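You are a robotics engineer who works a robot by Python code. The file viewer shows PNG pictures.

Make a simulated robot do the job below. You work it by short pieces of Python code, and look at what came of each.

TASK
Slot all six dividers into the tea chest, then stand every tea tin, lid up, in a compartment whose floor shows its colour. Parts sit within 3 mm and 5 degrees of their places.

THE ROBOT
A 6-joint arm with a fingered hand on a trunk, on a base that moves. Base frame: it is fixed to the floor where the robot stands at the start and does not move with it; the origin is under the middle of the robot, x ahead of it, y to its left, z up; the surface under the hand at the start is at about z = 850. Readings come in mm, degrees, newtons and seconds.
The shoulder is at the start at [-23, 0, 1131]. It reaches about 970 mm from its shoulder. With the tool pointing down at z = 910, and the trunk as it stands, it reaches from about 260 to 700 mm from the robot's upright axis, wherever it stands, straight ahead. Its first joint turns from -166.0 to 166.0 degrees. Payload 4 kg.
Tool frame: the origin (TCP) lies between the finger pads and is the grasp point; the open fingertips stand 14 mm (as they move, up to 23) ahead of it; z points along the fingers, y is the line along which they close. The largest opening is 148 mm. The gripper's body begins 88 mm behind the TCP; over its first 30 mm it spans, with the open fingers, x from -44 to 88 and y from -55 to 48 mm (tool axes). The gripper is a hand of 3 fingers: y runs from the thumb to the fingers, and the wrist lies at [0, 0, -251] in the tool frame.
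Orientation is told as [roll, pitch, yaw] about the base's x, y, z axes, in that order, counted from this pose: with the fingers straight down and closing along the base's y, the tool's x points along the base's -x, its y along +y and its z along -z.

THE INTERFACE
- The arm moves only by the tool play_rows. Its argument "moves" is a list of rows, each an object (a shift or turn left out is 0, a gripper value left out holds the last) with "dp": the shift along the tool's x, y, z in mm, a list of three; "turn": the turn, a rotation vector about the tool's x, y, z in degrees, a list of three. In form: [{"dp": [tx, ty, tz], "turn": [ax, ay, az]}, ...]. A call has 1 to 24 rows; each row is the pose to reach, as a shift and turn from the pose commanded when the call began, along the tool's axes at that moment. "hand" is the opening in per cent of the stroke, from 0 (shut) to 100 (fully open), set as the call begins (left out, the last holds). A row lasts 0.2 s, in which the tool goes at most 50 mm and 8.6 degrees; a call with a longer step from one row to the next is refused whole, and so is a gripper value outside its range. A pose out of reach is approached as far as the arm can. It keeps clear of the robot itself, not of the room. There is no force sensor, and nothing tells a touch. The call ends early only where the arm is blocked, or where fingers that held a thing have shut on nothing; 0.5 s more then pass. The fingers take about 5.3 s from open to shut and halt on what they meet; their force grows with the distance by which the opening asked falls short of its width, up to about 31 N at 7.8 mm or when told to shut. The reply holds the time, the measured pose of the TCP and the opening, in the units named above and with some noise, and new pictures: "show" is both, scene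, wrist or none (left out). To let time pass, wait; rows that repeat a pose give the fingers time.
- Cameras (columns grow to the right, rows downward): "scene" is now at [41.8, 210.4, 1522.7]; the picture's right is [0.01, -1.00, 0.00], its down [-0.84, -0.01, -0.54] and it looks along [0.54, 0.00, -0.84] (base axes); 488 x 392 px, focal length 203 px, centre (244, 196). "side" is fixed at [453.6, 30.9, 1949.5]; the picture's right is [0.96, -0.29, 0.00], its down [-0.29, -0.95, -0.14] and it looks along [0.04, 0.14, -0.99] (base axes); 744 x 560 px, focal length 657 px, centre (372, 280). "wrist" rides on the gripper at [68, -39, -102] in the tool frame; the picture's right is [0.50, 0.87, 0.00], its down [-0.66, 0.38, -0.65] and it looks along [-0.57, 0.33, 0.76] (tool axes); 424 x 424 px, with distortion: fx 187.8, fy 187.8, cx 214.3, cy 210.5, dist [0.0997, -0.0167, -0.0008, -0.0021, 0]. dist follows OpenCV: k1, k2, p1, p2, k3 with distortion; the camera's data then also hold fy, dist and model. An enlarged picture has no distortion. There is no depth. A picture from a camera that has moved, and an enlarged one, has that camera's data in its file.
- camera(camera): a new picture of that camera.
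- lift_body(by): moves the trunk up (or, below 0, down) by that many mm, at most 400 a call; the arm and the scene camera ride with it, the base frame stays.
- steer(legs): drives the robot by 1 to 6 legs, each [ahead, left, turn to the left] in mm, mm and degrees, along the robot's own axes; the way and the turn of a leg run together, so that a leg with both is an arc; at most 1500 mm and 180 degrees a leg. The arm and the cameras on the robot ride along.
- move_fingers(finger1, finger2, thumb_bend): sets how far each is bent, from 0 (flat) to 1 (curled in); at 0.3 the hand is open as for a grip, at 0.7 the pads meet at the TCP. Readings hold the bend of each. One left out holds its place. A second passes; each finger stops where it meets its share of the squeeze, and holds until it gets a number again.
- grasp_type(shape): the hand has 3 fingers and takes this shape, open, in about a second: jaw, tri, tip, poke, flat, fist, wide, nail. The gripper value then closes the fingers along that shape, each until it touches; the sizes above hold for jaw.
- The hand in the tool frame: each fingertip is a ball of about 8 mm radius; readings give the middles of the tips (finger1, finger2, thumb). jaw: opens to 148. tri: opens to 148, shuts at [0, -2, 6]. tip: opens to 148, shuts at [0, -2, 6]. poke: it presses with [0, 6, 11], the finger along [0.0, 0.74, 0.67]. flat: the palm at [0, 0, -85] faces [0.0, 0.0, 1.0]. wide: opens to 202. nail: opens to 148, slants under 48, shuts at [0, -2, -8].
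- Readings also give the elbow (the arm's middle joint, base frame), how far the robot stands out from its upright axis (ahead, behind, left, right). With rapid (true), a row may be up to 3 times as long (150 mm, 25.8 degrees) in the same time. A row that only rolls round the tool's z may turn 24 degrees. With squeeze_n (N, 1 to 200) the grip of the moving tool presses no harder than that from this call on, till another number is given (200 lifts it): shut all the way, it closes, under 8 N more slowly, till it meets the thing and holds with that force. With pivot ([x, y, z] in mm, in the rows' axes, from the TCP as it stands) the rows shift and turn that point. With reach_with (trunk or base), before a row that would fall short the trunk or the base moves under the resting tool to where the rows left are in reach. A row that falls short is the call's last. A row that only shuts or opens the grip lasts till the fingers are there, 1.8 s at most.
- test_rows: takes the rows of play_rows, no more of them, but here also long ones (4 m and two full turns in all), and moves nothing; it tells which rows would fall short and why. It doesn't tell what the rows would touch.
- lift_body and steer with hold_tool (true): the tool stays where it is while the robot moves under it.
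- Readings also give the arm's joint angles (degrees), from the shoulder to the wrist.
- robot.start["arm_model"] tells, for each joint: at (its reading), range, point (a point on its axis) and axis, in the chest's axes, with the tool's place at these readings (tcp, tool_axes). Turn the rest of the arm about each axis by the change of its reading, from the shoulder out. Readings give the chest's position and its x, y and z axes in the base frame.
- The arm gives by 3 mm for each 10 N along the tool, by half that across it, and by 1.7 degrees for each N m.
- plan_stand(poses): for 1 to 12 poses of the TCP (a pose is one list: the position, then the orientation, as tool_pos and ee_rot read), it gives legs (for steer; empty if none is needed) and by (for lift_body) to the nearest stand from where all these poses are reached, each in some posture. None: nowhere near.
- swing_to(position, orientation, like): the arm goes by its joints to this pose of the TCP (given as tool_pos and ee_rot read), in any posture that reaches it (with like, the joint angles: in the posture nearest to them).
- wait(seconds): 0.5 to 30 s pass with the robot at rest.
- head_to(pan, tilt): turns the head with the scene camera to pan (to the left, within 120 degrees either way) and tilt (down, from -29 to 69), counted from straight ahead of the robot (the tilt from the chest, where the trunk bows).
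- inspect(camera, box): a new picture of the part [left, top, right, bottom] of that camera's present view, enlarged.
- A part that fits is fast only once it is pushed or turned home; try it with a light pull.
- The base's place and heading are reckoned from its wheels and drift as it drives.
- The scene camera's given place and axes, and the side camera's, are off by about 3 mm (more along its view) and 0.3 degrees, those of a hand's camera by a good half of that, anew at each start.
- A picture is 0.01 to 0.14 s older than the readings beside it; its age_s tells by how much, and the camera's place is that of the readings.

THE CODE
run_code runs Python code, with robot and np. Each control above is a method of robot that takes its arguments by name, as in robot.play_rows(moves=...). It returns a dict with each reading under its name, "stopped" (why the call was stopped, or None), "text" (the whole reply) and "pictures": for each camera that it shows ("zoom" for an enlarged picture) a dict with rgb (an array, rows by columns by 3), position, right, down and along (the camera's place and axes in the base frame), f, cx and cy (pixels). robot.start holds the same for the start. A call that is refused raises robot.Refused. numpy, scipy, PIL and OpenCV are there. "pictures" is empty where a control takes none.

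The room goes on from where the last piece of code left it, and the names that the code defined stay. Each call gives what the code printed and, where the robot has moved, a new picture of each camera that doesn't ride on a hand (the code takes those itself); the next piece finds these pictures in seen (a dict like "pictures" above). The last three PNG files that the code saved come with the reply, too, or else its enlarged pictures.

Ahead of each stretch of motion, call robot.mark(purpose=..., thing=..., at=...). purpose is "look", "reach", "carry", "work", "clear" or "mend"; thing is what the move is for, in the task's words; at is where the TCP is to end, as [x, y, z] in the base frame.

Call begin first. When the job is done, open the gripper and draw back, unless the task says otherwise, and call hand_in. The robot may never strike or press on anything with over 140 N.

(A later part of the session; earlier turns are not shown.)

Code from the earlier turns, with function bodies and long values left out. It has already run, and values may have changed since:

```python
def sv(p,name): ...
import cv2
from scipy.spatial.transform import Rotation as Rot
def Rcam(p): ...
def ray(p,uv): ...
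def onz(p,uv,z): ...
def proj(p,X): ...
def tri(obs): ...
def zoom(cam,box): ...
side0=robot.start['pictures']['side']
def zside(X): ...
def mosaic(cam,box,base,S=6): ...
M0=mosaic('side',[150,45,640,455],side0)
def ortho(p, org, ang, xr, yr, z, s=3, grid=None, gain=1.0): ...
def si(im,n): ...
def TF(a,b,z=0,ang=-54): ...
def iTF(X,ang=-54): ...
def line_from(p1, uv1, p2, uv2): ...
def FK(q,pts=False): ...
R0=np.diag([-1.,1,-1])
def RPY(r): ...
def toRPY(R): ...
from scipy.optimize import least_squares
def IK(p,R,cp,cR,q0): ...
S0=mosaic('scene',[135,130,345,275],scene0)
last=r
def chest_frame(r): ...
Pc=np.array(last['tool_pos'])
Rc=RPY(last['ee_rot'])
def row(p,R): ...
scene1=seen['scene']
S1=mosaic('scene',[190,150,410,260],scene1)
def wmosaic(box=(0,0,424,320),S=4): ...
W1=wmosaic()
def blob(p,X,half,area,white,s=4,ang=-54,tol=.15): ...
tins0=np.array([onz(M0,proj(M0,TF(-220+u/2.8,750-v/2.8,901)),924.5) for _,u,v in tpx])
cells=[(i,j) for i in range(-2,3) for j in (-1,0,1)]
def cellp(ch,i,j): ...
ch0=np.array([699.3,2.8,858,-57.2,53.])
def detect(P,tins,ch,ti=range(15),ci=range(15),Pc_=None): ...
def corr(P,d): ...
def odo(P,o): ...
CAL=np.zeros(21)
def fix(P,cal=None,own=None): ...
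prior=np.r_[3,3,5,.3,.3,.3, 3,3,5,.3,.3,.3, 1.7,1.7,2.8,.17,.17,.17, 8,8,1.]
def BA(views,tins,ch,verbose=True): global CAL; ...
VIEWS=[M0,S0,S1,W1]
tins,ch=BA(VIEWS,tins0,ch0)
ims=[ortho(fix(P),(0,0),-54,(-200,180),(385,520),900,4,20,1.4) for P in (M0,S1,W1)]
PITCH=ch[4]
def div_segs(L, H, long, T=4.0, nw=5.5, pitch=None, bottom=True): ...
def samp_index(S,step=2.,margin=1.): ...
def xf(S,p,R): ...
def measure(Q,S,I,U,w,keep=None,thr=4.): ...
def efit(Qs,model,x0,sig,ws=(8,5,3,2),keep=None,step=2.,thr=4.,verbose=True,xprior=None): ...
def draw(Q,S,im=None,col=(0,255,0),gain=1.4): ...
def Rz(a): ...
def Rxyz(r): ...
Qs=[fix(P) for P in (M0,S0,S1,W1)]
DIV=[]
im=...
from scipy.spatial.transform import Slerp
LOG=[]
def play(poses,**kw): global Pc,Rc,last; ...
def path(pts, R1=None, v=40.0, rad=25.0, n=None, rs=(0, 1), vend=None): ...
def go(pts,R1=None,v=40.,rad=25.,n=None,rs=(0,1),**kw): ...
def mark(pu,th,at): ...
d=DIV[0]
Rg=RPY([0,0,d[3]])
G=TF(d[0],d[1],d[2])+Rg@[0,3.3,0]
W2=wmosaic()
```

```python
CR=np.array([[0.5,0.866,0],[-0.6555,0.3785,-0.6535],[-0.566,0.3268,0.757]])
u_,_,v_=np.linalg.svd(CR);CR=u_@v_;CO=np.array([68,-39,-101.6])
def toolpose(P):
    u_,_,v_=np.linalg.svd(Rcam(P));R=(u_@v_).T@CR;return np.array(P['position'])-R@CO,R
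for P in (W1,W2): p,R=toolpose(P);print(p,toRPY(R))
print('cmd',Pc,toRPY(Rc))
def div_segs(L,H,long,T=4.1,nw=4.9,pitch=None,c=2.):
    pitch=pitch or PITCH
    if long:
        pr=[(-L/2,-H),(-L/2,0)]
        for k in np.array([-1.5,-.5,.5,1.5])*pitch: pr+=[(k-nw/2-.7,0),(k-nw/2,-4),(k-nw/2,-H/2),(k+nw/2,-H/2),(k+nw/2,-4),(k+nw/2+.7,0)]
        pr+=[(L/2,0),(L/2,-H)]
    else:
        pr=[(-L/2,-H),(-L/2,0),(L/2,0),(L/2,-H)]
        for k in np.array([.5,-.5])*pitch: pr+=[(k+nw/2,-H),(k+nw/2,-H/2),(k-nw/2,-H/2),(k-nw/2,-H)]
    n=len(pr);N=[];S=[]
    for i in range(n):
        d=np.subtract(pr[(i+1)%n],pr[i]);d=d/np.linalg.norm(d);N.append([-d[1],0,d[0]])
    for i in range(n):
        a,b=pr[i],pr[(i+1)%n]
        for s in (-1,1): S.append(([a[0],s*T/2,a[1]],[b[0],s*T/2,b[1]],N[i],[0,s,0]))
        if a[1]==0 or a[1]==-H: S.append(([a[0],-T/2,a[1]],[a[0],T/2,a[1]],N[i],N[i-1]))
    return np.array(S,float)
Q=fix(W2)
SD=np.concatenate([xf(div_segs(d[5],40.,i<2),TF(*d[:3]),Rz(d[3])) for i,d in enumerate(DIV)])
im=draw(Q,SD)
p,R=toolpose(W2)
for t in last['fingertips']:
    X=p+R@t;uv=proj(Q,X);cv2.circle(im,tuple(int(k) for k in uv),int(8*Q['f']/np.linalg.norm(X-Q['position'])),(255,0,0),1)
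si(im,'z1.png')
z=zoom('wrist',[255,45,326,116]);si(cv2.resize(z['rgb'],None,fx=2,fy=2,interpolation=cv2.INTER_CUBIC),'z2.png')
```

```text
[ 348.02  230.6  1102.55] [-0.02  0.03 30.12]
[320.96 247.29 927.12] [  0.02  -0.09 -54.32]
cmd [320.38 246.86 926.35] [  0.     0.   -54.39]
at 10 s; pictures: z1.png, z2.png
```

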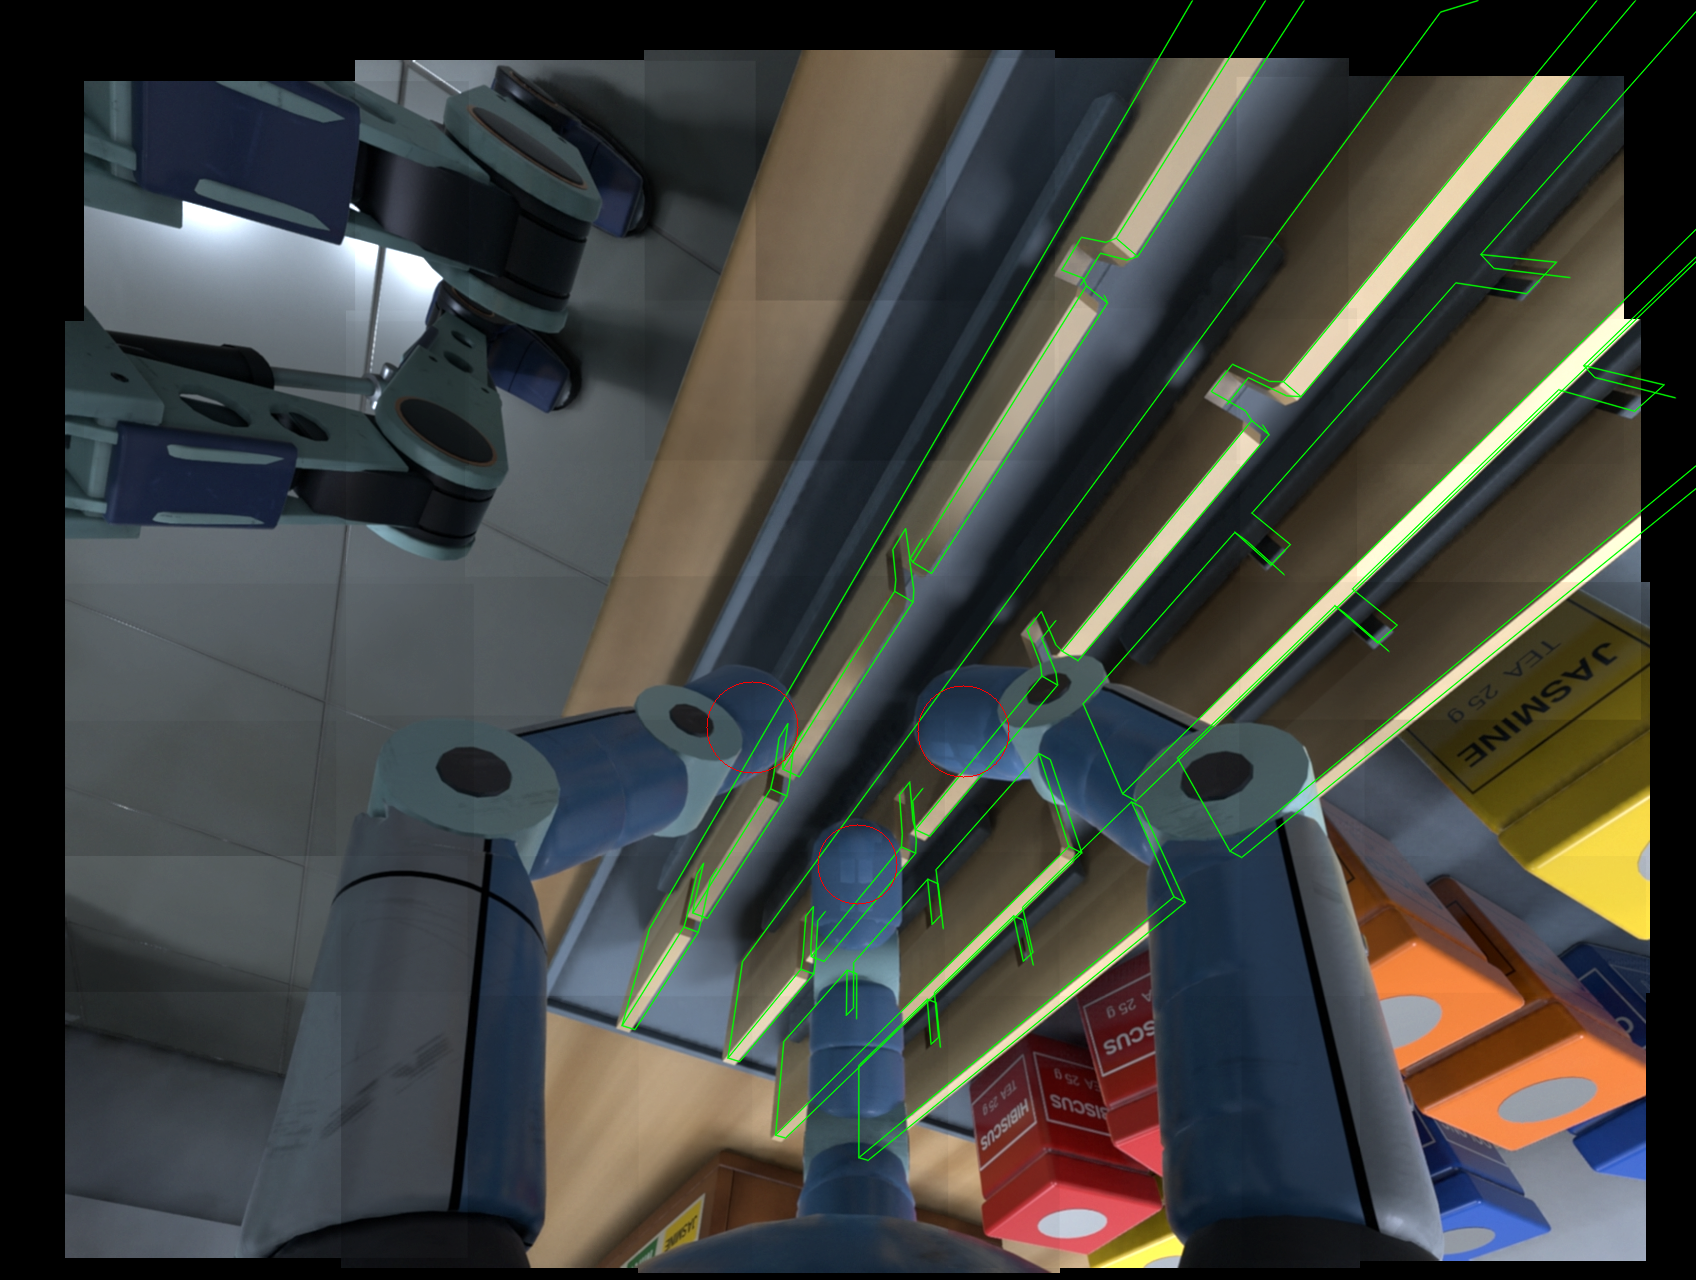

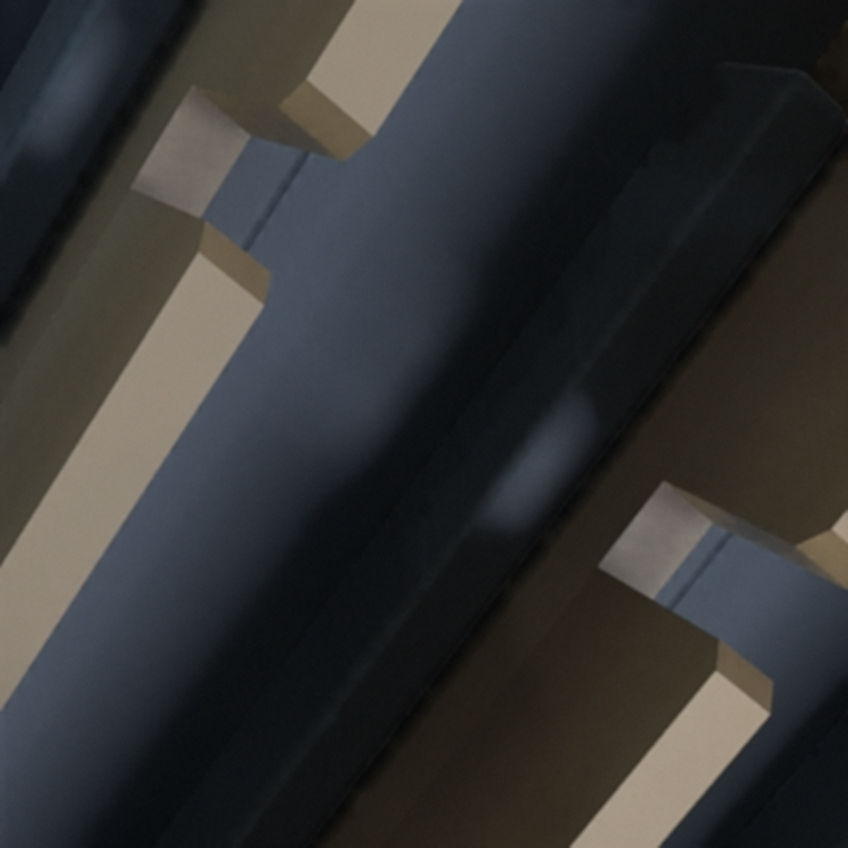

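```python
def prism(pr,T,cross):
    n=len(pr);N=[];S=[]
    for i in range(n):
        d=np.subtract(pr[(i+1)%n],pr[i]);d=d/np.linalg.norm(d);N.append([-d[1],0,d[0]])
    for i in range(n):
        a,b=pr[i],pr[(i+1)%n]
        for s in (-1,1): S.append(([a[0],s*T/2,a[1]],[b[0],s*T/2,b[1]],N[i],[0,s,0]))
        S.append(([a[0],-T/2,a[1]],[a[0],T/2,a[1]],N[i],N[i-1]))
    return np.array(S,float)
DG=np.array([2.1,40,4.05,4.9,1.,3.,20.5])  # overhang,H,T,notch w,chamfer w,chamfer d,notch depth
def dsegs(long,g=None,pitch=None):
    e,H,T,nw,cw,cd,nd=DG if g is None else g;pitch=pitch or PITCH;L=(5 if long else 3)*pitch+e
    if long:
        pr=[(-L/2,-H),(-L/2,0)]
        for k in np.array([-1.5,-.5,.5,1.5])*pitch: pr+=[(k-nw/2-cw,0),(k-nw/2,-cd),(k-nw/2,-nd),(k+nw/2,-nd),(k+nw/2,-cd),(k+nw/2+cw,0)]
        pr+=[(L/2,0),(L/2,-H)]
    else:
        pr=[(-L/2,-H),(-L/2,0),(L/2,0),(L/2,-H)]
        for k in np.array([.5,-.5])*pitch: pr+=[(k+nw/2+cw,-H),(k+nw/2,-H+cd),(k+nw/2,-H+nd),(k-nw/2,-H+nd),(k-nw/2,-H+cd),(k-nw/2-cw,-H)]
    return prism(pr,T,True)
def alld(D,g,pitch):
    a,b=dsegs(1,g,pitch),dsegs(0,g,pitch)
    return np.concatenate([xf(a if i<2 else b,TF(D[2*i],D[2*i+1],D[12]),Rz(D[13])) for i in range(6)])
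D0=np.r_[np.array([d[:2] for d in DIV]).ravel(),892.15,-54.39]
SD=alld(D0,DG,PITCH);cen=TF(-11,440,892)
keepz=lambda Q,X:X[:,2]>870
mod=lambda x:xf(xf(SD,-cen,np.eye(3)),cen+x[:3],Rxyz(x[3:6]))
x=efit([fix(W2)],mod,np.r_[TF(0,-1.8,0),0,0,0],np.array([3,3,3,.3,.3,.3]),ws=(8,6,4,3,2),keep=keepz)
Q2=fix(W2);Ri=Rxyz(x[3:6]).T;Q2['position']=Ri@(Q2['position']-cen-x[:3])+cen
for k in ('right','down','along'): Q2[k]=Ri@Q2[k]
g=efit([Q2],lambda g:alld(D0,g,PITCH),DG,np.array([1,.1,.3,.5,.5,2,2]),ws=(4,3,2),keep=keepz,step=1.);DG=g
SD=alld(D0,DG,PITCH);EI,EU=samp_index(SD,6.)
for P,Q in zip([M0,S0,S1,W1,W2],Qs+[Q2]): P['eobs']=measure(Q,SD,EI,EU,2,lambda Q,X:X[:,2]>890,thr=8)
W2['obs']=[o for o in detect(W2,tins,ch,ti=[12,14],ci=[],Pc_=Q2)];print(W2['obs'])
def BA(views,verbose=True):
    global CAL,tins,ch,D0,PITCH
    x0=np.r_[CAL,tins[:,:2].ravel(),tins[0,2],ch,D0,np.concatenate([P.get('own',np.zeros(6)) for P in views])]
    def un(x): return x[:21],np.c_[x[21:51].reshape(15,2),np.full(15,x[51])],x[52:57],x[57:71],x[71:].reshape(-1,6)
    def f(x,rep=False):
        cal,T,c,D,own=un(x);res=[cal/prior,(own/[.25,.25,.25,.04,.04,.04]).ravel()]
        S=alld(D,DG,c[4]);XE=S[EI,0]+(S[EI,1]-S[EI,0])*EU[:,None]
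        for P,o in zip(views,own):
            Q=fix(P,cal,o);e=np.zeros(1);e2=np.zeros(1)
            if P.get('obs'):
                X=np.array([T[k] if t=='t' else cellp(c,*(cells[k] if t=='c' else k)) for t,k,_,_ in P['obs']])
                e=(np.atleast_2d(proj(Q,X))-np.array([ob[2] for ob in P['obs']])).ravel()
            if 'eobs' in P: ok,m,n=P['eobs'];e2=((proj(Q,XE[ok])-m[ok])*n[ok]).sum(1)
            res+=[e/.2,e2/1.]
            if rep: print(P['kind'],len(e)//2,'rms %.2f'%np.sqrt((e**2).mean()),len(e2),'med %.2f'%np.median(abs(e2)),o)
        return np.concatenate(res)
    s=least_squares(f,x0,loss='soft_l1',f_scale=1.5,x_scale='jac');CAL,tins,ch,D0,own=un(s.x);PITCH=ch[4]
    for P,o in zip(views,own): P['own']=o.copy()
    f(s.x,True);sd=np.sqrt(np.diag(np.linalg.inv(s.jac.T@s.jac)));cal=CAL
    print('side',cal[:6],'scene',cal[6:12],'\nwrist',cal[12:18],'sd',sd[12:18],'odo',cal[18:]);print('tin z',tins[0,2],sd[51],'chest',ch,sd[52:57],'\ndiv',D0,sd[57:59],sd[69:71])
VIEWS=[M0,S0,S1,W1,W2];BA(VIEWS)
print(iTF(toolpose(W2)[0]),iTF(Pc))
```

```text
n [1133] med 0.37 in 958 x [-0.06 -1.69  1.52 -0.   -0.02 -0.14] sd [0.02 0.02 0.06 0.04 0.04 0.02]
 n [2233] med 0.18 in 2067 x [ 2.52 40.18  4.21  4.97  1.19  2.24 20.44] sd [0.13 0.14 0.01 0.03 0.04 0.1  0.1 ]
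[('t', 14, array([1071.76, 1223.68]), np.float64(470.75))]
side 25 rms 0.12 462 med 0.14 [-0.  0.  0.  0. -0.  0.]
scene0 14 rms 0.05 432 med 0.09 [ 0.    0.01  0.03  0.01  0.   -0.  ]
scene 16 rms 0.09 457 med 0.13 [-0.01 -0.01 -0.02 -0.01 -0.    0.  ]
wrist 15 rms 0.04 470 med 0.12 [-0.01  0.18 -0.25 -0.03 -0.01  0.06]
wrist 1 rms 0.16 310 med 0.15 [ 0.01 -0.18  0.22  0.03  0.02 -0.07]
side [-1.35  0.34  5.58 -0.12  0.15  0.01] scene [-1.49 -0.26  0.76 -0.19  0.13 -0.04] 
wrist [-0.01 -0.13 -2.76 -0.01  0.03 -0.05] sd [0.38 1.29 1.5  0.04 0.09 0.11] odo [-1.7   0.44  0.15]
tin z 917.5901346193476 2.021854948942597 chest [697.24   2.84 857.85 -57.05  52.89] [0.98 1.04 2.08 0.13 0.11] 
div [ -11.53  400.05  -11.25  435.02 -100.65  470.63   78.89  469.3  -100.33  505.54   79.1   504.22  895.23  -54.43] [0.34 0.3 ] [2.02 0.13]
[-11.41 405.02 927.12] [-11.39 404.29 926.35]
at 10 s; pictures: none, as the robot has not moved
```

```python
def intool(P):
    p,R=toolpose(P);Q=fix(P,own=np.zeros(6));Q['position']=R.T@(Q['position']-p)
    for k in ('right','down','along'): Q[k]=R.T@Q[k]
    return Q
def fpl(Q,uv,ang,off):
    e=np.array([np.cos(np.radians(ang)),np.sin(np.radians(ang)),0]);n=np.array([-e[1],e[0],0]);n*=np.sign(n@Q['position'])
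    d=ray(Q,uv)[0];X=Q['position']+d*(off-n@Q['position'])/(n@d);return np.array([X@e,X[2]])
Q=intool(W2)
for off in (10,11):
    print(off,'PIP',fpl(Q,(474,771),-90,off),fpl(Q,(1217,776),30,off),'edge',fpl(Q,(378,765),-90,off),fpl(Q,(556,790),-90,off))
    print(off,'DIP',fpl(Q,(691,720),-90,off),fpl(Q,(1049,688),30,off),'edge',fpl(Q,(636,702),-90,off),fpl(Q,(741,742),-90,off))
Q=intool(W1)
print('open PIP',fpl(Q,(286,750),-90,10.5),fpl(Q,(1428,750),30,10.5),'DIP',fpl(Q,(322,563),-90,10),fpl(Q,(1381,566),30,10))
k=zoom('scene',[215,190,296,255]);si(cv2.resize((k['rgb']*1.6).clip(0,255).astype(np.uint8),None,fx=2,fy=2,interpolation=cv2.INTER_CUBIC),'z1.png')
```

```text
10 PIP [ 51.75 -39.3 ] [ 50.02 -38.88] edge [ 59.19 -43.54] [ 43.76 -37.27]
10 DIP [ 32.2  -13.33] [37.4  -8.94] edge [ 39.78 -14.95] [ 24.63 -13.08]
11 PIP [ 51.55 -40.38] [ 49.86 -39.97] edge [ 58.86 -44.55] [ 43.7  -38.38]
11 DIP [ 32.33 -14.84] [ 37.45 -10.53] edge [ 39.79 -16.44] [ 24.88 -14.6 ]
open PIP [ 65.72 -46.48] [ 66.11 -46.6 ] DIP [ 77.73 -15.84] [ 77.11 -15.6 ]
at 10 s; pictures: z1.png
```

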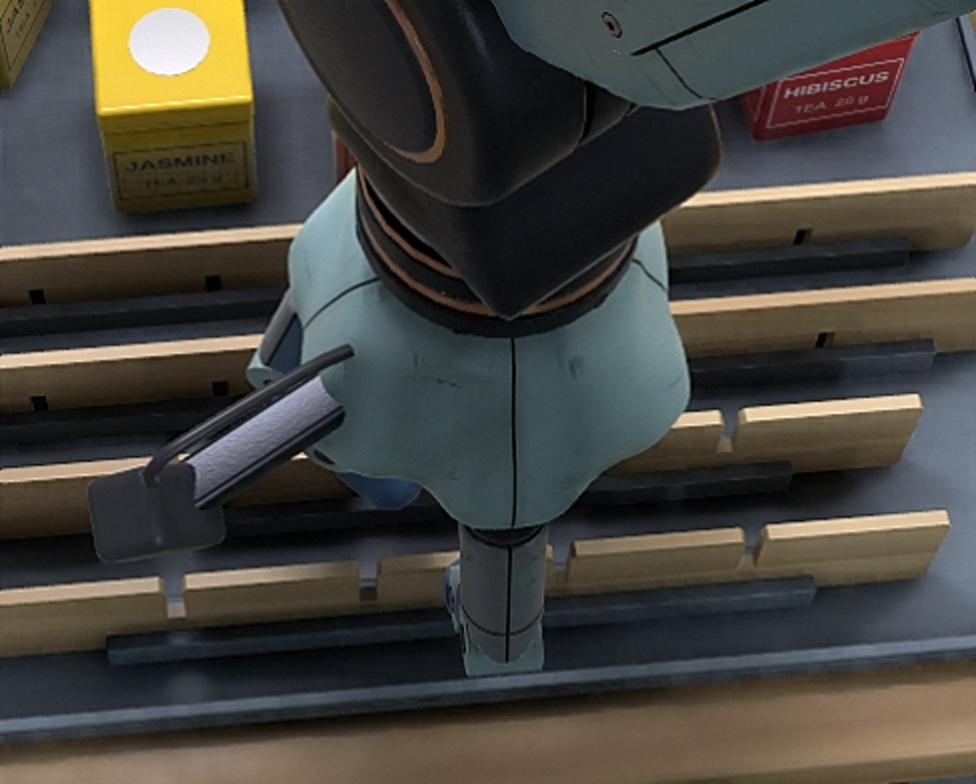

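```python
def divp(i): return TF(D0[2*i],D0[2*i+1],D0[12])
Rg=RPY([0,0,D0[13]]);G=divp(0)+Rg@[0,3.3,0]+[0,0,-4.5]
err=toolpose(W2)[0]-Pc
go([G-err*.7],Rg,v=12,hand=14.5)
play([(Pc,Rc)],hand=0,squeeze_n=14)
W3=wmosaic((110,0,350,290));print(toolpose(W3)[0]-Pc)
def fitheld(P,long,x0,ws=(10,7,5,3,2),sig=(3,3,3,4,4,3),keep=None):
    # pose of the divider in the tool frame
    Q=intool(P);S=dsegs(long)
    mod=lambda x:xf(S,x[:3],Rxyz(x[3:6])@R0)
    x=efit([Q],mod,x0,np.array(sig,float),ws=ws,keep=keep,step=1.5)
    return x,draw(Q,mod(x))
xh,im=fitheld(W3,1,[0,-3.3,-4.5,0,0,0]);si(im,'z1.png')
```

```text
t 11.7 rows 5 pos [320.3, 245.8, 891.6] rot [-0.1, -0.2, -54.3] err [ 1.14 -0.28  1.41] [-0.22 -0.04  0.13] open 20.2 [0.64, 0.64, 0.65] [[16.0, 8.4, 5.9], [-16.2, 9.1, 6.5], [-0.6, -18.6, 6.4]]
t 13.2 rows 1 pos [320.3, 245.3, 891.5] rot [-0.1, -0.2, -54.3] err [ 1.14 -0.78  1.31] [-0.22 -0.04  0.13] open 1.1 [0.7, 0.7, 0.7] [[5.1, 4.0, 5.2], [-6.0, 5.2, 4.6], [-0.7, -8.8, 6.7]]
[ 2.46  0.51 -0.06]
 n [496] med 0.29 in 384 x [ 0.03 -2.33 -5.05  3.33  0.51 -0.08] sd [0.04 0.05 0.13 0.06 0.1  0.04]
at 13 s; pictures: scene, side, z1.png
```

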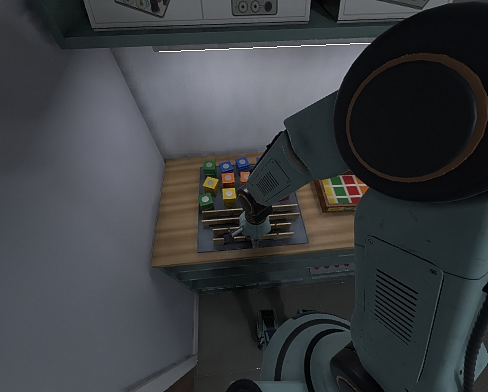

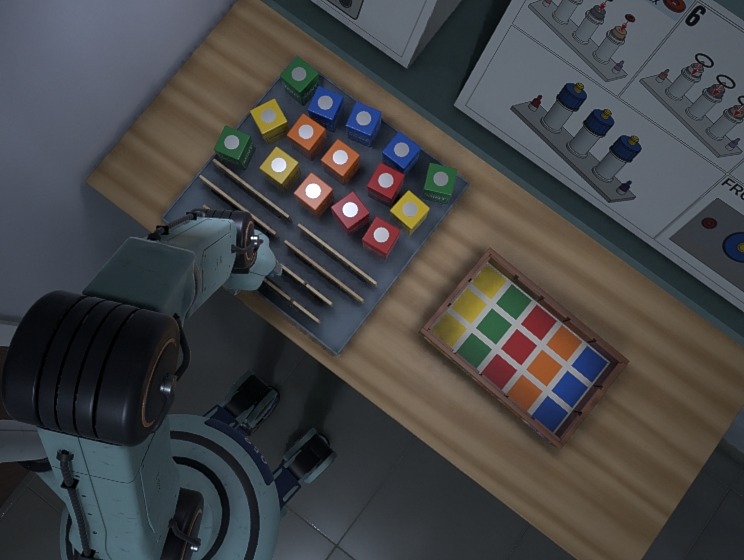

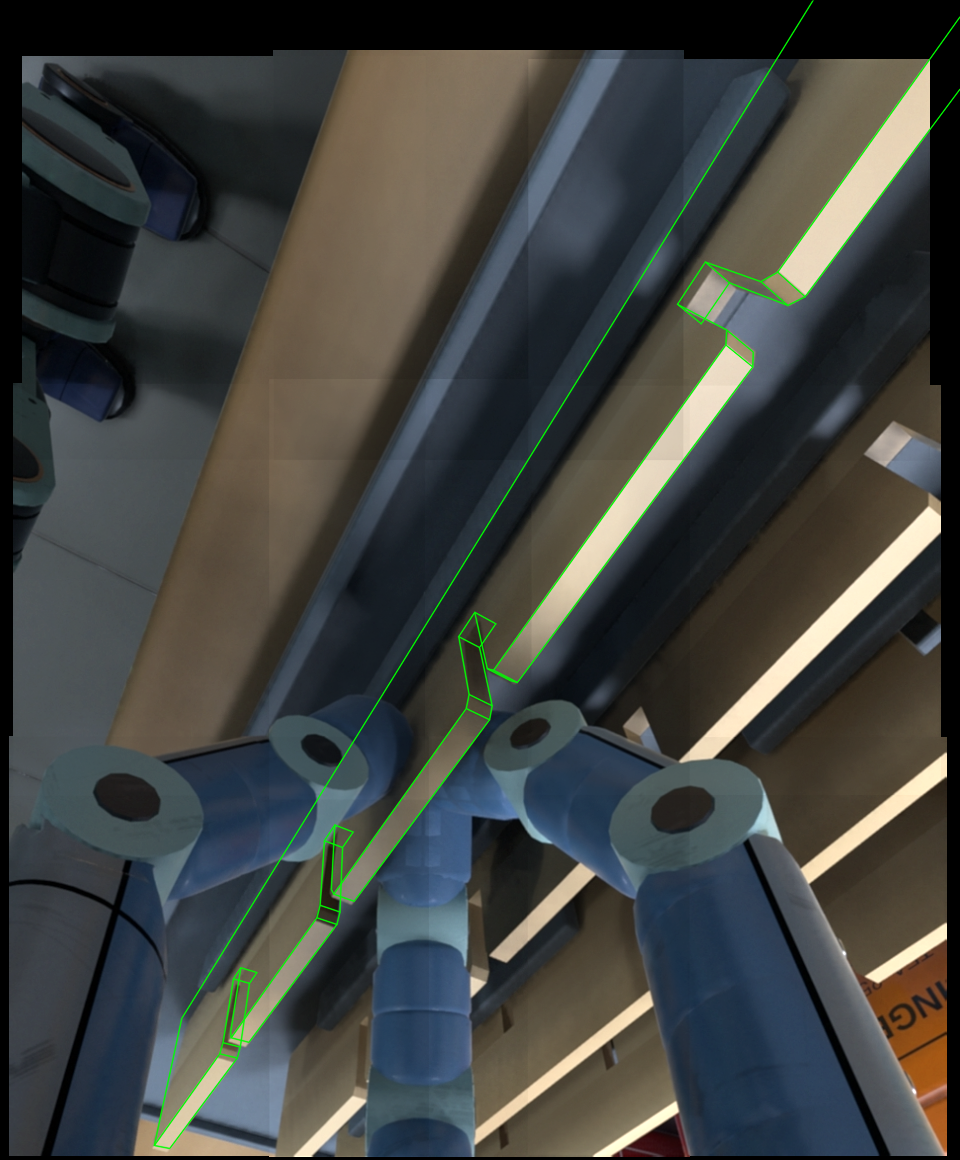

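```python
def floor_segs(pitch=None,sq=None):
    pitch=pitch or PITCH;h=(sq or pitch*43/53)/2;S=[]
    for i,j in cells:
        c=np.array([i*pitch,j*pitch,0]);k=[c+[-h,-h,0],c+[h,-h,0],c+[h,h,0],c+[-h,h,0]]
        for m in range(4): S.append((k[m],k[(m+1)%4],[0,0,1],[0,0,1]))
    return np.array(S,float)
def rim_segs(g):
    Hh,Hl,inn,lin,wall,gw=g;S=[];up=[0,0,1]
    A,B=2.5*PITCH+inn,1.5*PITCH+inn
    for o,z in ((lin,Hh),(lin+wall,Hh)):
        k=[[-A-o,-B-o,z],[A+o,-B-o,z],[A+o,B+o,z],[-A-o,B+o,z]]
        for m in range(4): S.append((k[m],k[(m+1)%4],up,up))
    for s in (-1,1):
        for n,L,Wd,sw in ((5,A,B,0),(3,B,A,1)):
            cs=(np.arange(n-1)-(n-2)/2)*PITCH;e=np.r_[-L,np.c_[cs-gw/2,cs+gw/2].ravel(),L]
            P=lambda u,v:([v,u,Hl] if sw else [u,v,Hl])
            for m in range(n): S.append((P(e[2*m],s*Wd),P(e[2*m+1],s*Wd),up,up))
            for u in e[1:-1]: S.append((P(u,s*Wd),P(u,s*(Wd+lin)),up,up))
    return np.array(S,float)
Qs=[fix(M0),fix(S1)]
mod=lambda g:xf(rim_segs(g),ch[:3],Rz(ch[3]))
CG=efit(Qs,mod,[42,40,-2,4,8,7],np.array([3,3,1,1,1,2.]),ws=(4,3,2,2),step=1.,thr=2)
a=draw(Qs[0],mod(CG),gain=1.7);b=draw(Qs[1],mod(CG),gain=1.7)
si(a[1200:2450,1600:2900],'z1.png');si(cv2.resize(b[70:400,710:1310],None,fx=2.5,fy=2.5),'z2.png')
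```

```text
n [2597, 2570] med 0.24 in 4186 x [39.47 39.66 -2.08  3.98  7.79  7.27] sd [0.03 0.03 0.01 0.02 0.02 0.07]
at 13 s; pictures: z1.png, z2.png
```

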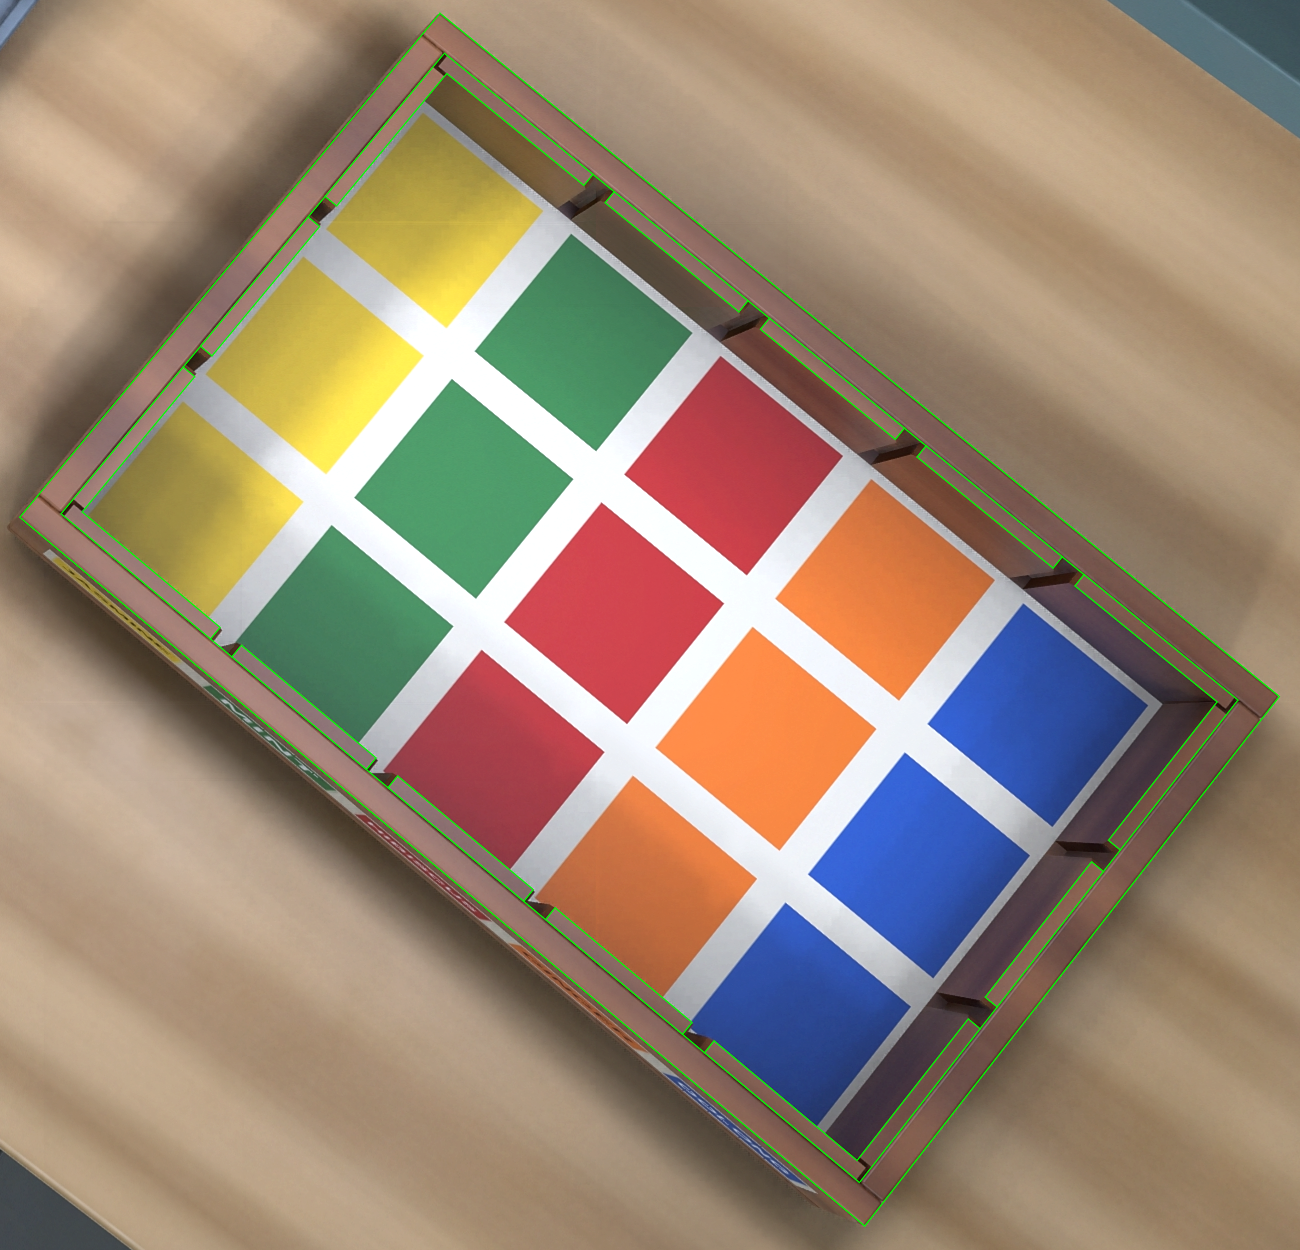

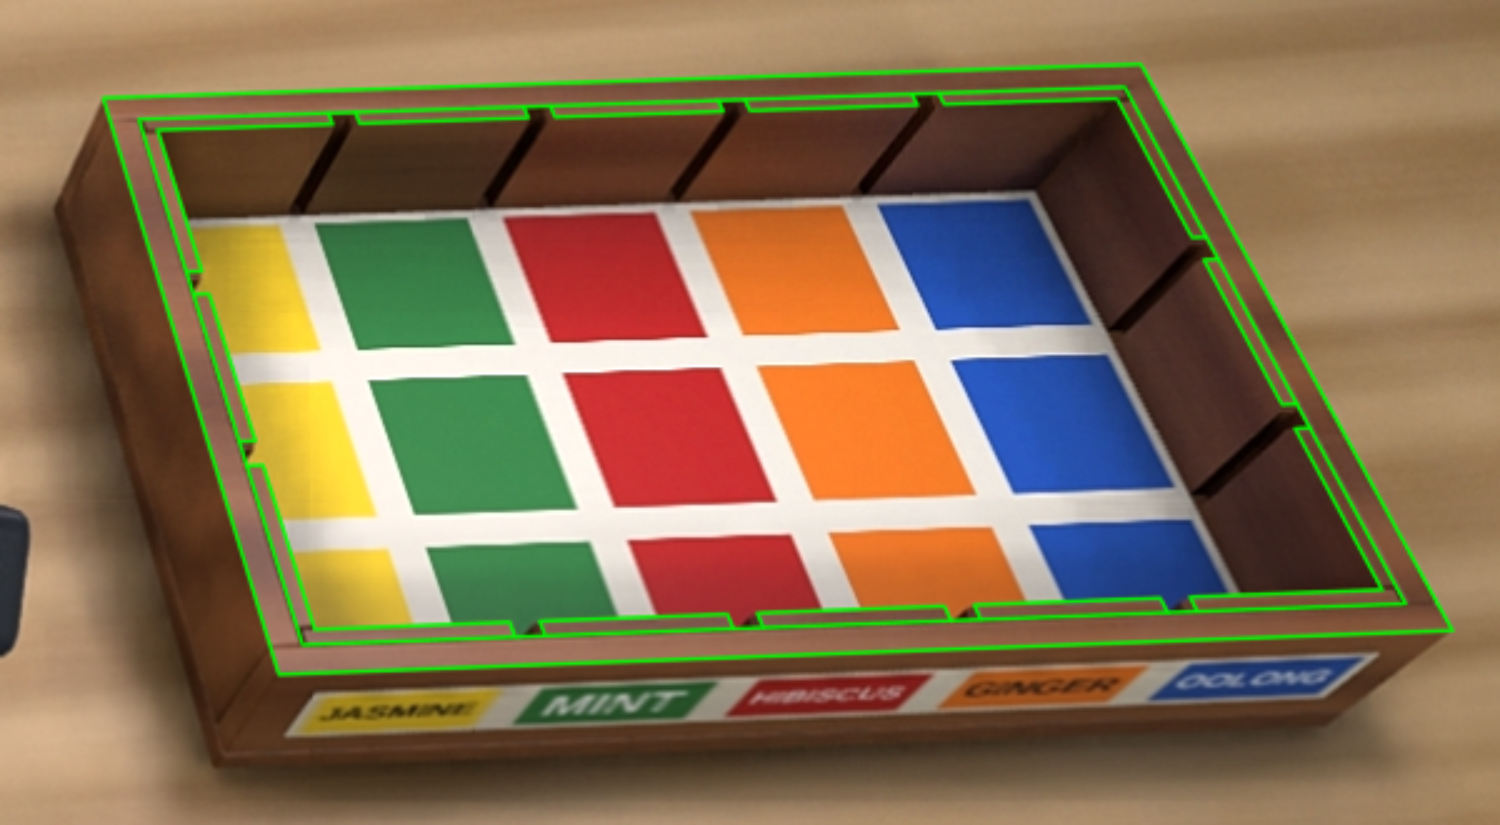

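```python
def chp(u,v,w,C=None):
    p,R=C or (ch[:3],Rz(ch[3]));return p+R@[u,v,w]
def tool_for(po,Ro,xh):
    Rh=Rxyz(xh[3:6])@R0;R=Ro@Rh.T;return po-R@xh[:3],R
p1,R1=tool_for(chp(0,PITCH/2,40+40+9),Rz(ch[3]),xh)
print(toRPY(R1))
mark('carry','long divider',p1-[0,0,49])
go([Pc+[0,0,76],np.r_[p1[:2],Pc[2]+76],p1],R1,v=42,rad=[22,20],rs=(.15,.9))
W4=wmosaic((40,0,400,300));print(toolpose(W4)[0]-Pc)
xh,im=fitheld(W4,1,xh);si(im,'z1.png')
```

```text
[  3.33  -0.5  -57.16]
t 17.2 rows 18 pos [721.8, 17.5, 941.5] rot [3.3, -0.6, -57.3] err [ 0.13 -1.08 -0.45] [-0.1  -0.03 -0.14] open 1.5 [0.7, 0.7, 0.7] [[5.1, 4.0, 5.2], [-6.0, 5.2, 4.6], [-0.7, -8.8, 6.7]]
[0.73 0.07 0.2 ]
 n [594] med 0.21 in 540 x [ 0.03 -2.9  -5.96 -2.53  0.39  0.04] sd [0.02 0.03 0.07 0.04 0.07 0.02]
at 17 s; pictures: scene, side, z1.png
```

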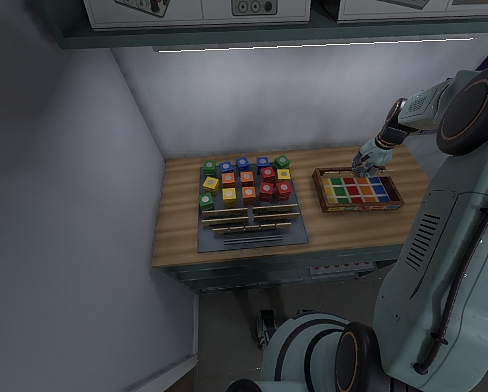

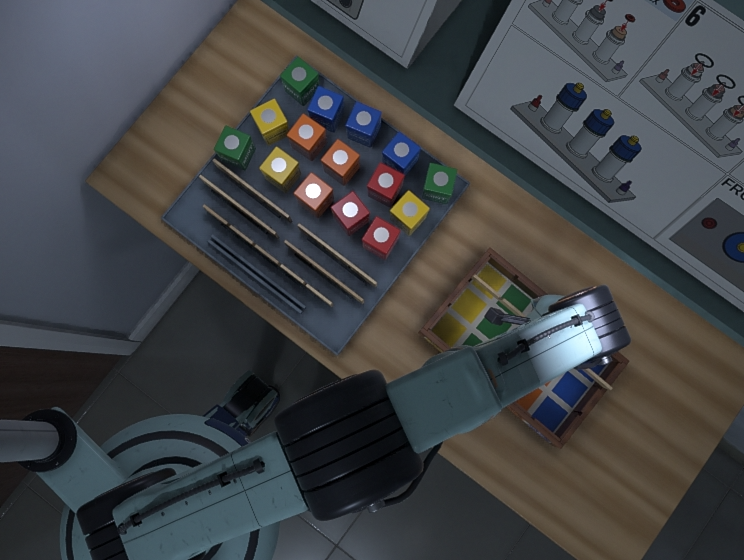

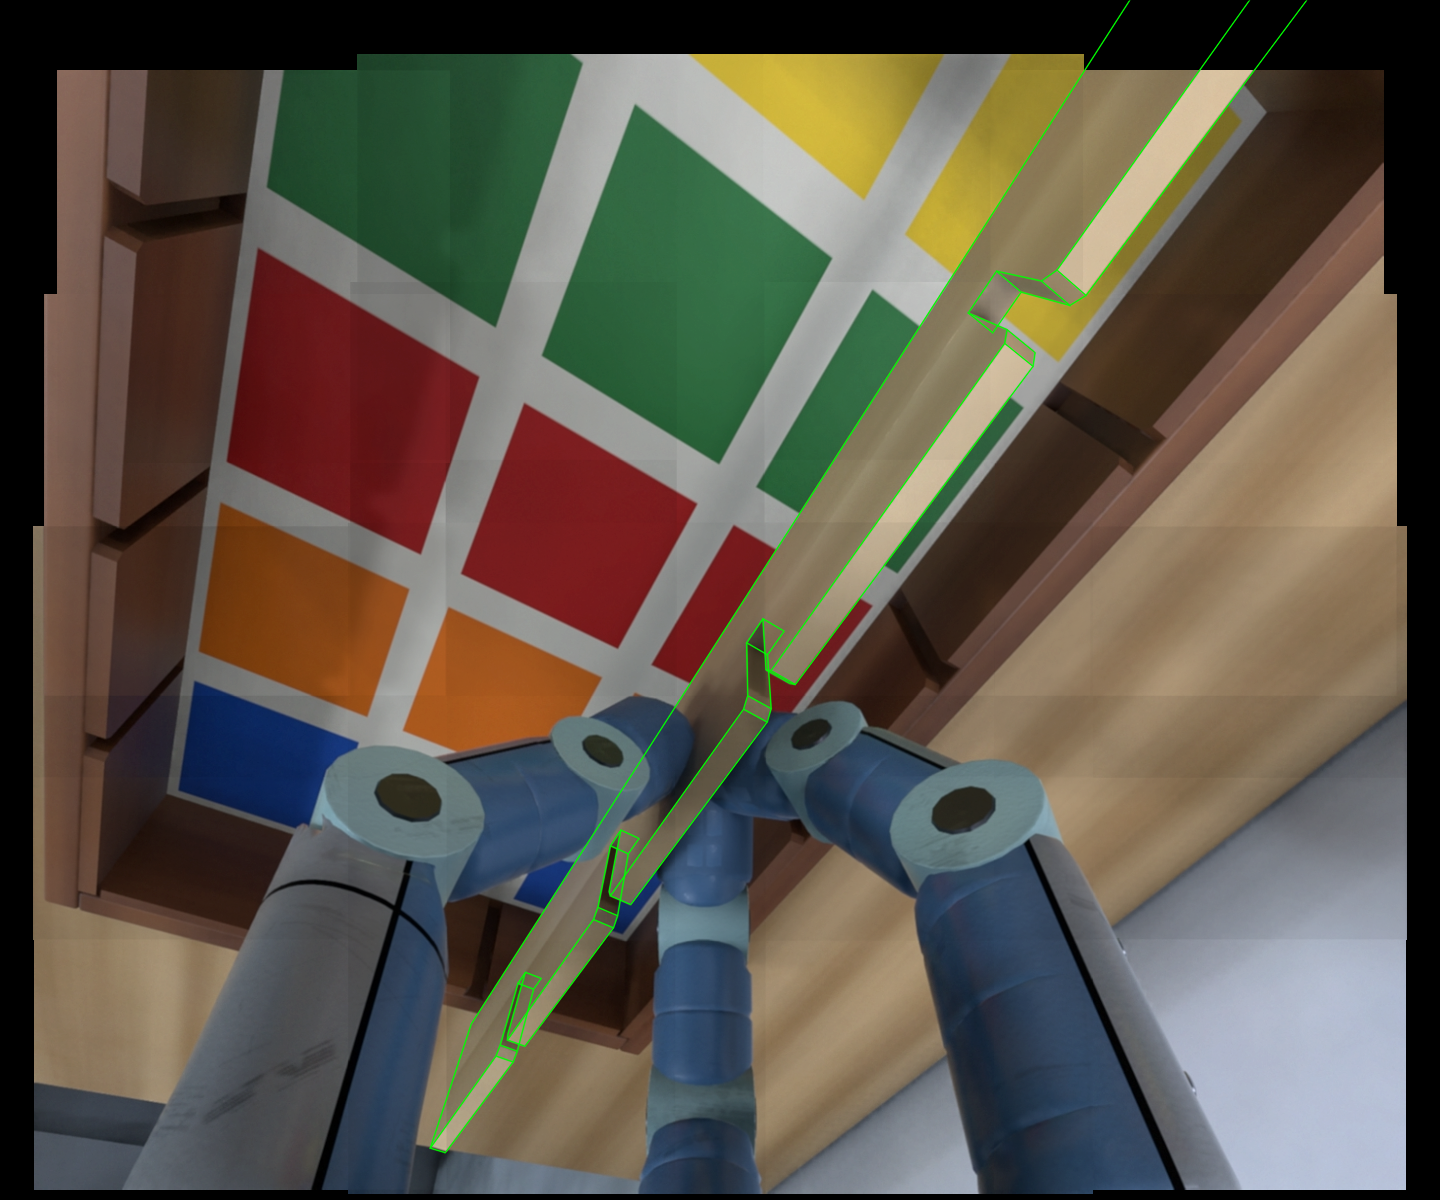

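```python
PITCH=float(ch[4]);DG=np.array([2.1,39.9,4.1,4.97,1.19,2.24,20.4])
SCH=np.concatenate([floor_segs(),rim_segs(CG)])
def inframe(Q,p,R):
    Q=dict(Q);Q['position']=R.T@(Q['position']-p)
    for k in ('right','down','along'): Q[k]=R.T@Q[k]
    return Q
def mos(cam,box):
    P=mosaic(cam,box,side0 if cam=='side' else scene1);P['cx']-=.5;P['cy']-=.5;P['kind']=cam;return P
def chestcam(P,S=None,ws=(12,8,5,3,2),sig=(3,3,3,.2,.2,.3),keep=None):
    # camera in the chest's frame
    S=SCH if S is None else S;Q=inframe(fix(P),ch[:3],Rz(ch[3]))
    x=efit([Q],lambda x:xf(S,x[:3],Rxyz(x[3:])),np.zeros(6),np.array(sig,float),ws=ws,step=2.,keep=keep)
    return inframe(Q,x[:3],Rxyz(x[3:])),x
def tool_in(Qc,P):
    Qt=intool(P);R=Rcam(Qc).T@Rcam(Qt);return Qc['position']-R@Qt['position'],R
Qw,xc=chestcam(W4)
M4=mos('side',[415,240,640,450]);S4=mos('scene',[305,140,410,215])
Qm,_=chestcam(M4,ws=(3,2),sig=(1,1,.01,.001,.001,.3));Qn,_=chestcam(S4,ws=(3,2),sig=(1,1,.01,.001,.001,.3))
pt,Rt=tool_in(Qw,W4)
x0=np.r_[pt+Rt@xh[:3],Rot.from_matrix(Rt@Rxyz(xh[3:])@R0).as_euler('xyz',degrees=True)];print('wrist only',x0)
S=dsegs(1);mod=lambda x:xf(S,x[:3],Rxyz(x[3:]))
sg=np.array([3,3,3,4,4,3.])
xa=efit([Qw],mod,x0,sg,ws=(3,2,2),step=1.)
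xb=efit([Qm,Qn],mod,x0,sg,ws=(3,2,2),step=1.)
xd=efit([Qw,Qm,Qn],mod,x0,sg,ws=(3,2,2),step=1.)
def crop(Q,im,X,h,k=1):
    u,v=np.round(proj(Q,X)).astype(int);c=cv2.getRectSubPix(im,(2*h,2*h),(float(u),float(v)));return cv2.resize(c,None,fx=k,fy=k,interpolation=cv2.INTER_CUBIC)
def vcrop(Q,X,h,k,S=None,gain=1.5):
    u,v=np.round(proj(Q,X));Z=dict(Q);Z.pop('sm',None);Z['f']=Q['f']*k;Z['cx']=(Q['cx']-u+h)*k;Z['cy']=(Q['cy']-v+h)*k
    Z['rgb']=cv2.warpAffine(Q['rgb'],np.array([[k,0,(h-u)*k],[0,k,(h-v)*k]],float),(int(2*h*k),int(2*h*k)),flags=cv2.INTER_CUBIC)
    return draw(Z,[] if S is None else S,gain=gain)
si(np.vstack([np.hstack([vcrop(Q,[s*130,26,65],h,k,mod(xd)) for s in (-1,1)]) for Q,h,k in ((Qm,100,3),(Qn,60,5))]),'z1.png')
```

```text
n [1297] med 0.22 in 1125 x [ 1.2   0.9   0.78 -0.05 -0.02  0.11] sd [0.02 0.01 0.03 0.03 0.02 0.01]
 n [1602] med 0.24 in 1310 x [ 0.01  0.03 -0.   -0.   -0.   -0.01] sd [0.01 0.01 0.02 0.   0.   0.01]
 n [2089] med 0.17 in 1717 x [ 0.13  0.06  0.01  0.    0.   -0.01] sd [0.04 0.04 0.03 0.   0.   0.02]
wrist only [-0.81 25.51 89.31  5.92 -0.25 -0.21]
 n [896] med 0.16 in 852 x [-0.8  25.49 89.35  5.77 -0.27 -0.22] sd [0.02 0.02 0.05 0.03 0.05 0.02]
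 n [724, 1078] med 0.16 in 1526 x [-0.94 25.34 89.89  5.74 -0.21 -0.22] sd [0.05 0.02 0.06 0.04 0.04 0.01]
 n [895, 709, 1074] med 0.23 in 2321 x [-0.81 25.43 89.51  5.78 -0.27 -0.23] sd [0.02 0.02 0.04 0.02 0.03 0.01]
at 17 s; pictures: z1.png
```

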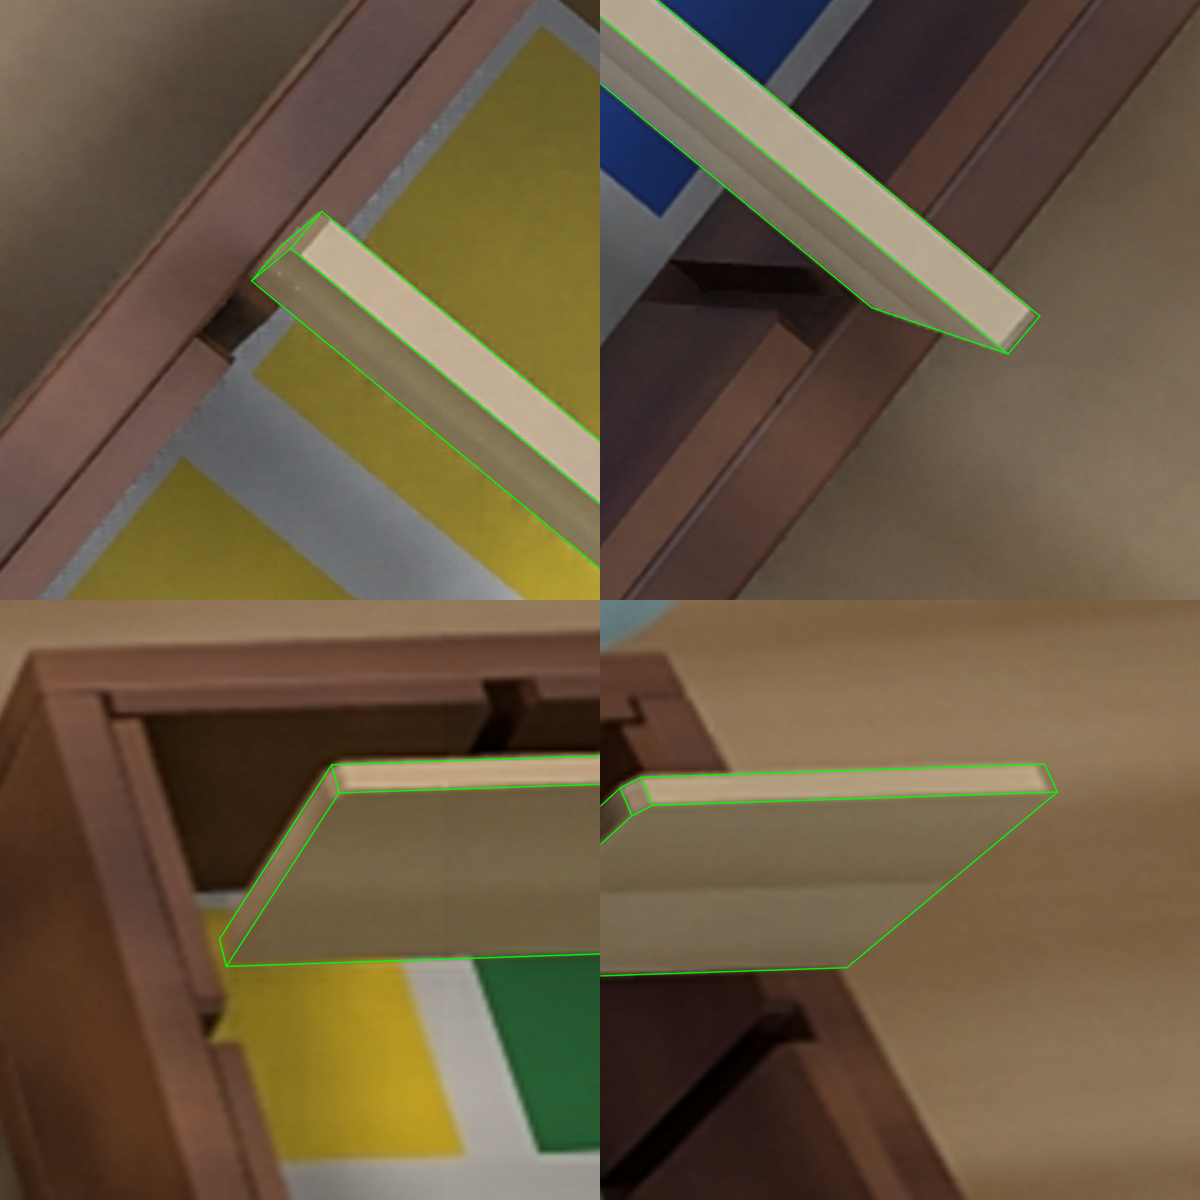

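```python
def corrected(xnow,xwant):
    # commanded tool pose that brings the part from xnow to xwant (chest frame)
    C=Rz(ch[3]);dR=C@Rxyz(xwant[3:])@Rxyz(xnow[3:]).T@C.T
    a=ch[:3]+C@xnow[:3];b=ch[:3]+C@np.array(xwant[:3],float)
    return b+dR@(Pc-a),dR@Rc
def look_div(long,xg,box=(60,0,350,290),ws=(8,5,3,2)):
    W=wmosaic(box);Qw,xc=chestcam(W);S=dsegs(long);mod=lambda x:xf(S,x[:3],Rxyz(x[3:]))
    x=efit([Qw],mod,xg,sg,ws=ws,step=1.)
    pt,Rt=tool_in(Qw,W);xh=np.r_[Rt.T@(x[:3]-pt),Rot.from_matrix(Rt.T@Rxyz(x[3:])@R0).as_euler('xyz',degrees=True)]
    L=((5 if long else 3)*PITCH+DG[0])/2
    print('tool-cmd (chest)',pt-Rz(ch[3]).T@(Pc-ch[:3]),'held',xh,'\nbottom ends',x[:3]+Rxyz(x[3:])@[-L,0,-40],x[:3]+Rxyz(x[3:])@[L,0,-40])
    im=draw(Qw,mod(x));im=draw(Qw,SCH,im,(255,0,255));si(im,'z1.png')
    return x,xh,W
want=np.array([0,PITCH/2,82.5,0,0,0]);p,R=corrected(xd,want)
go([p],R,n=4)
xd,xh,W5=look_div(1,want)
```

```text
t 18.4 rows 4 pos [723.4, 17.5, 937.1] rot [-2.4, -0.4, -57.2] err [ 0.92 -0.68  2.5 ] [-0.13 -0.14 -0.29] open 1.5 [0.7, 0.7, 0.7] [[5.1, 4.0, 5.2], [-6.0, 5.2, 4.6], [-0.7, -8.8, 6.7]]
 n [1180] med 0.20 in 1037 x [ 0.95  1.31  0.75 -0.04  0.07 -0.11] sd [0.02 0.01 0.03 0.03 0.02 0.01]
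 n [883] med 0.16 in 837 x [-0.09 26.36 83.08  0.07 -0.06 -0.22] sd [0.02 0.02 0.05 0.03 0.05 0.01]
tool-cmd (chest) [-0.86 -0.47  0.23] held [ 0.02 -2.95 -5.99 -2.46  0.36  0.06] 
bottom ends [-133.32   26.93   42.94] [133.23  25.9   43.22]
at 18 s; pictures: scene, side, z1.png
```

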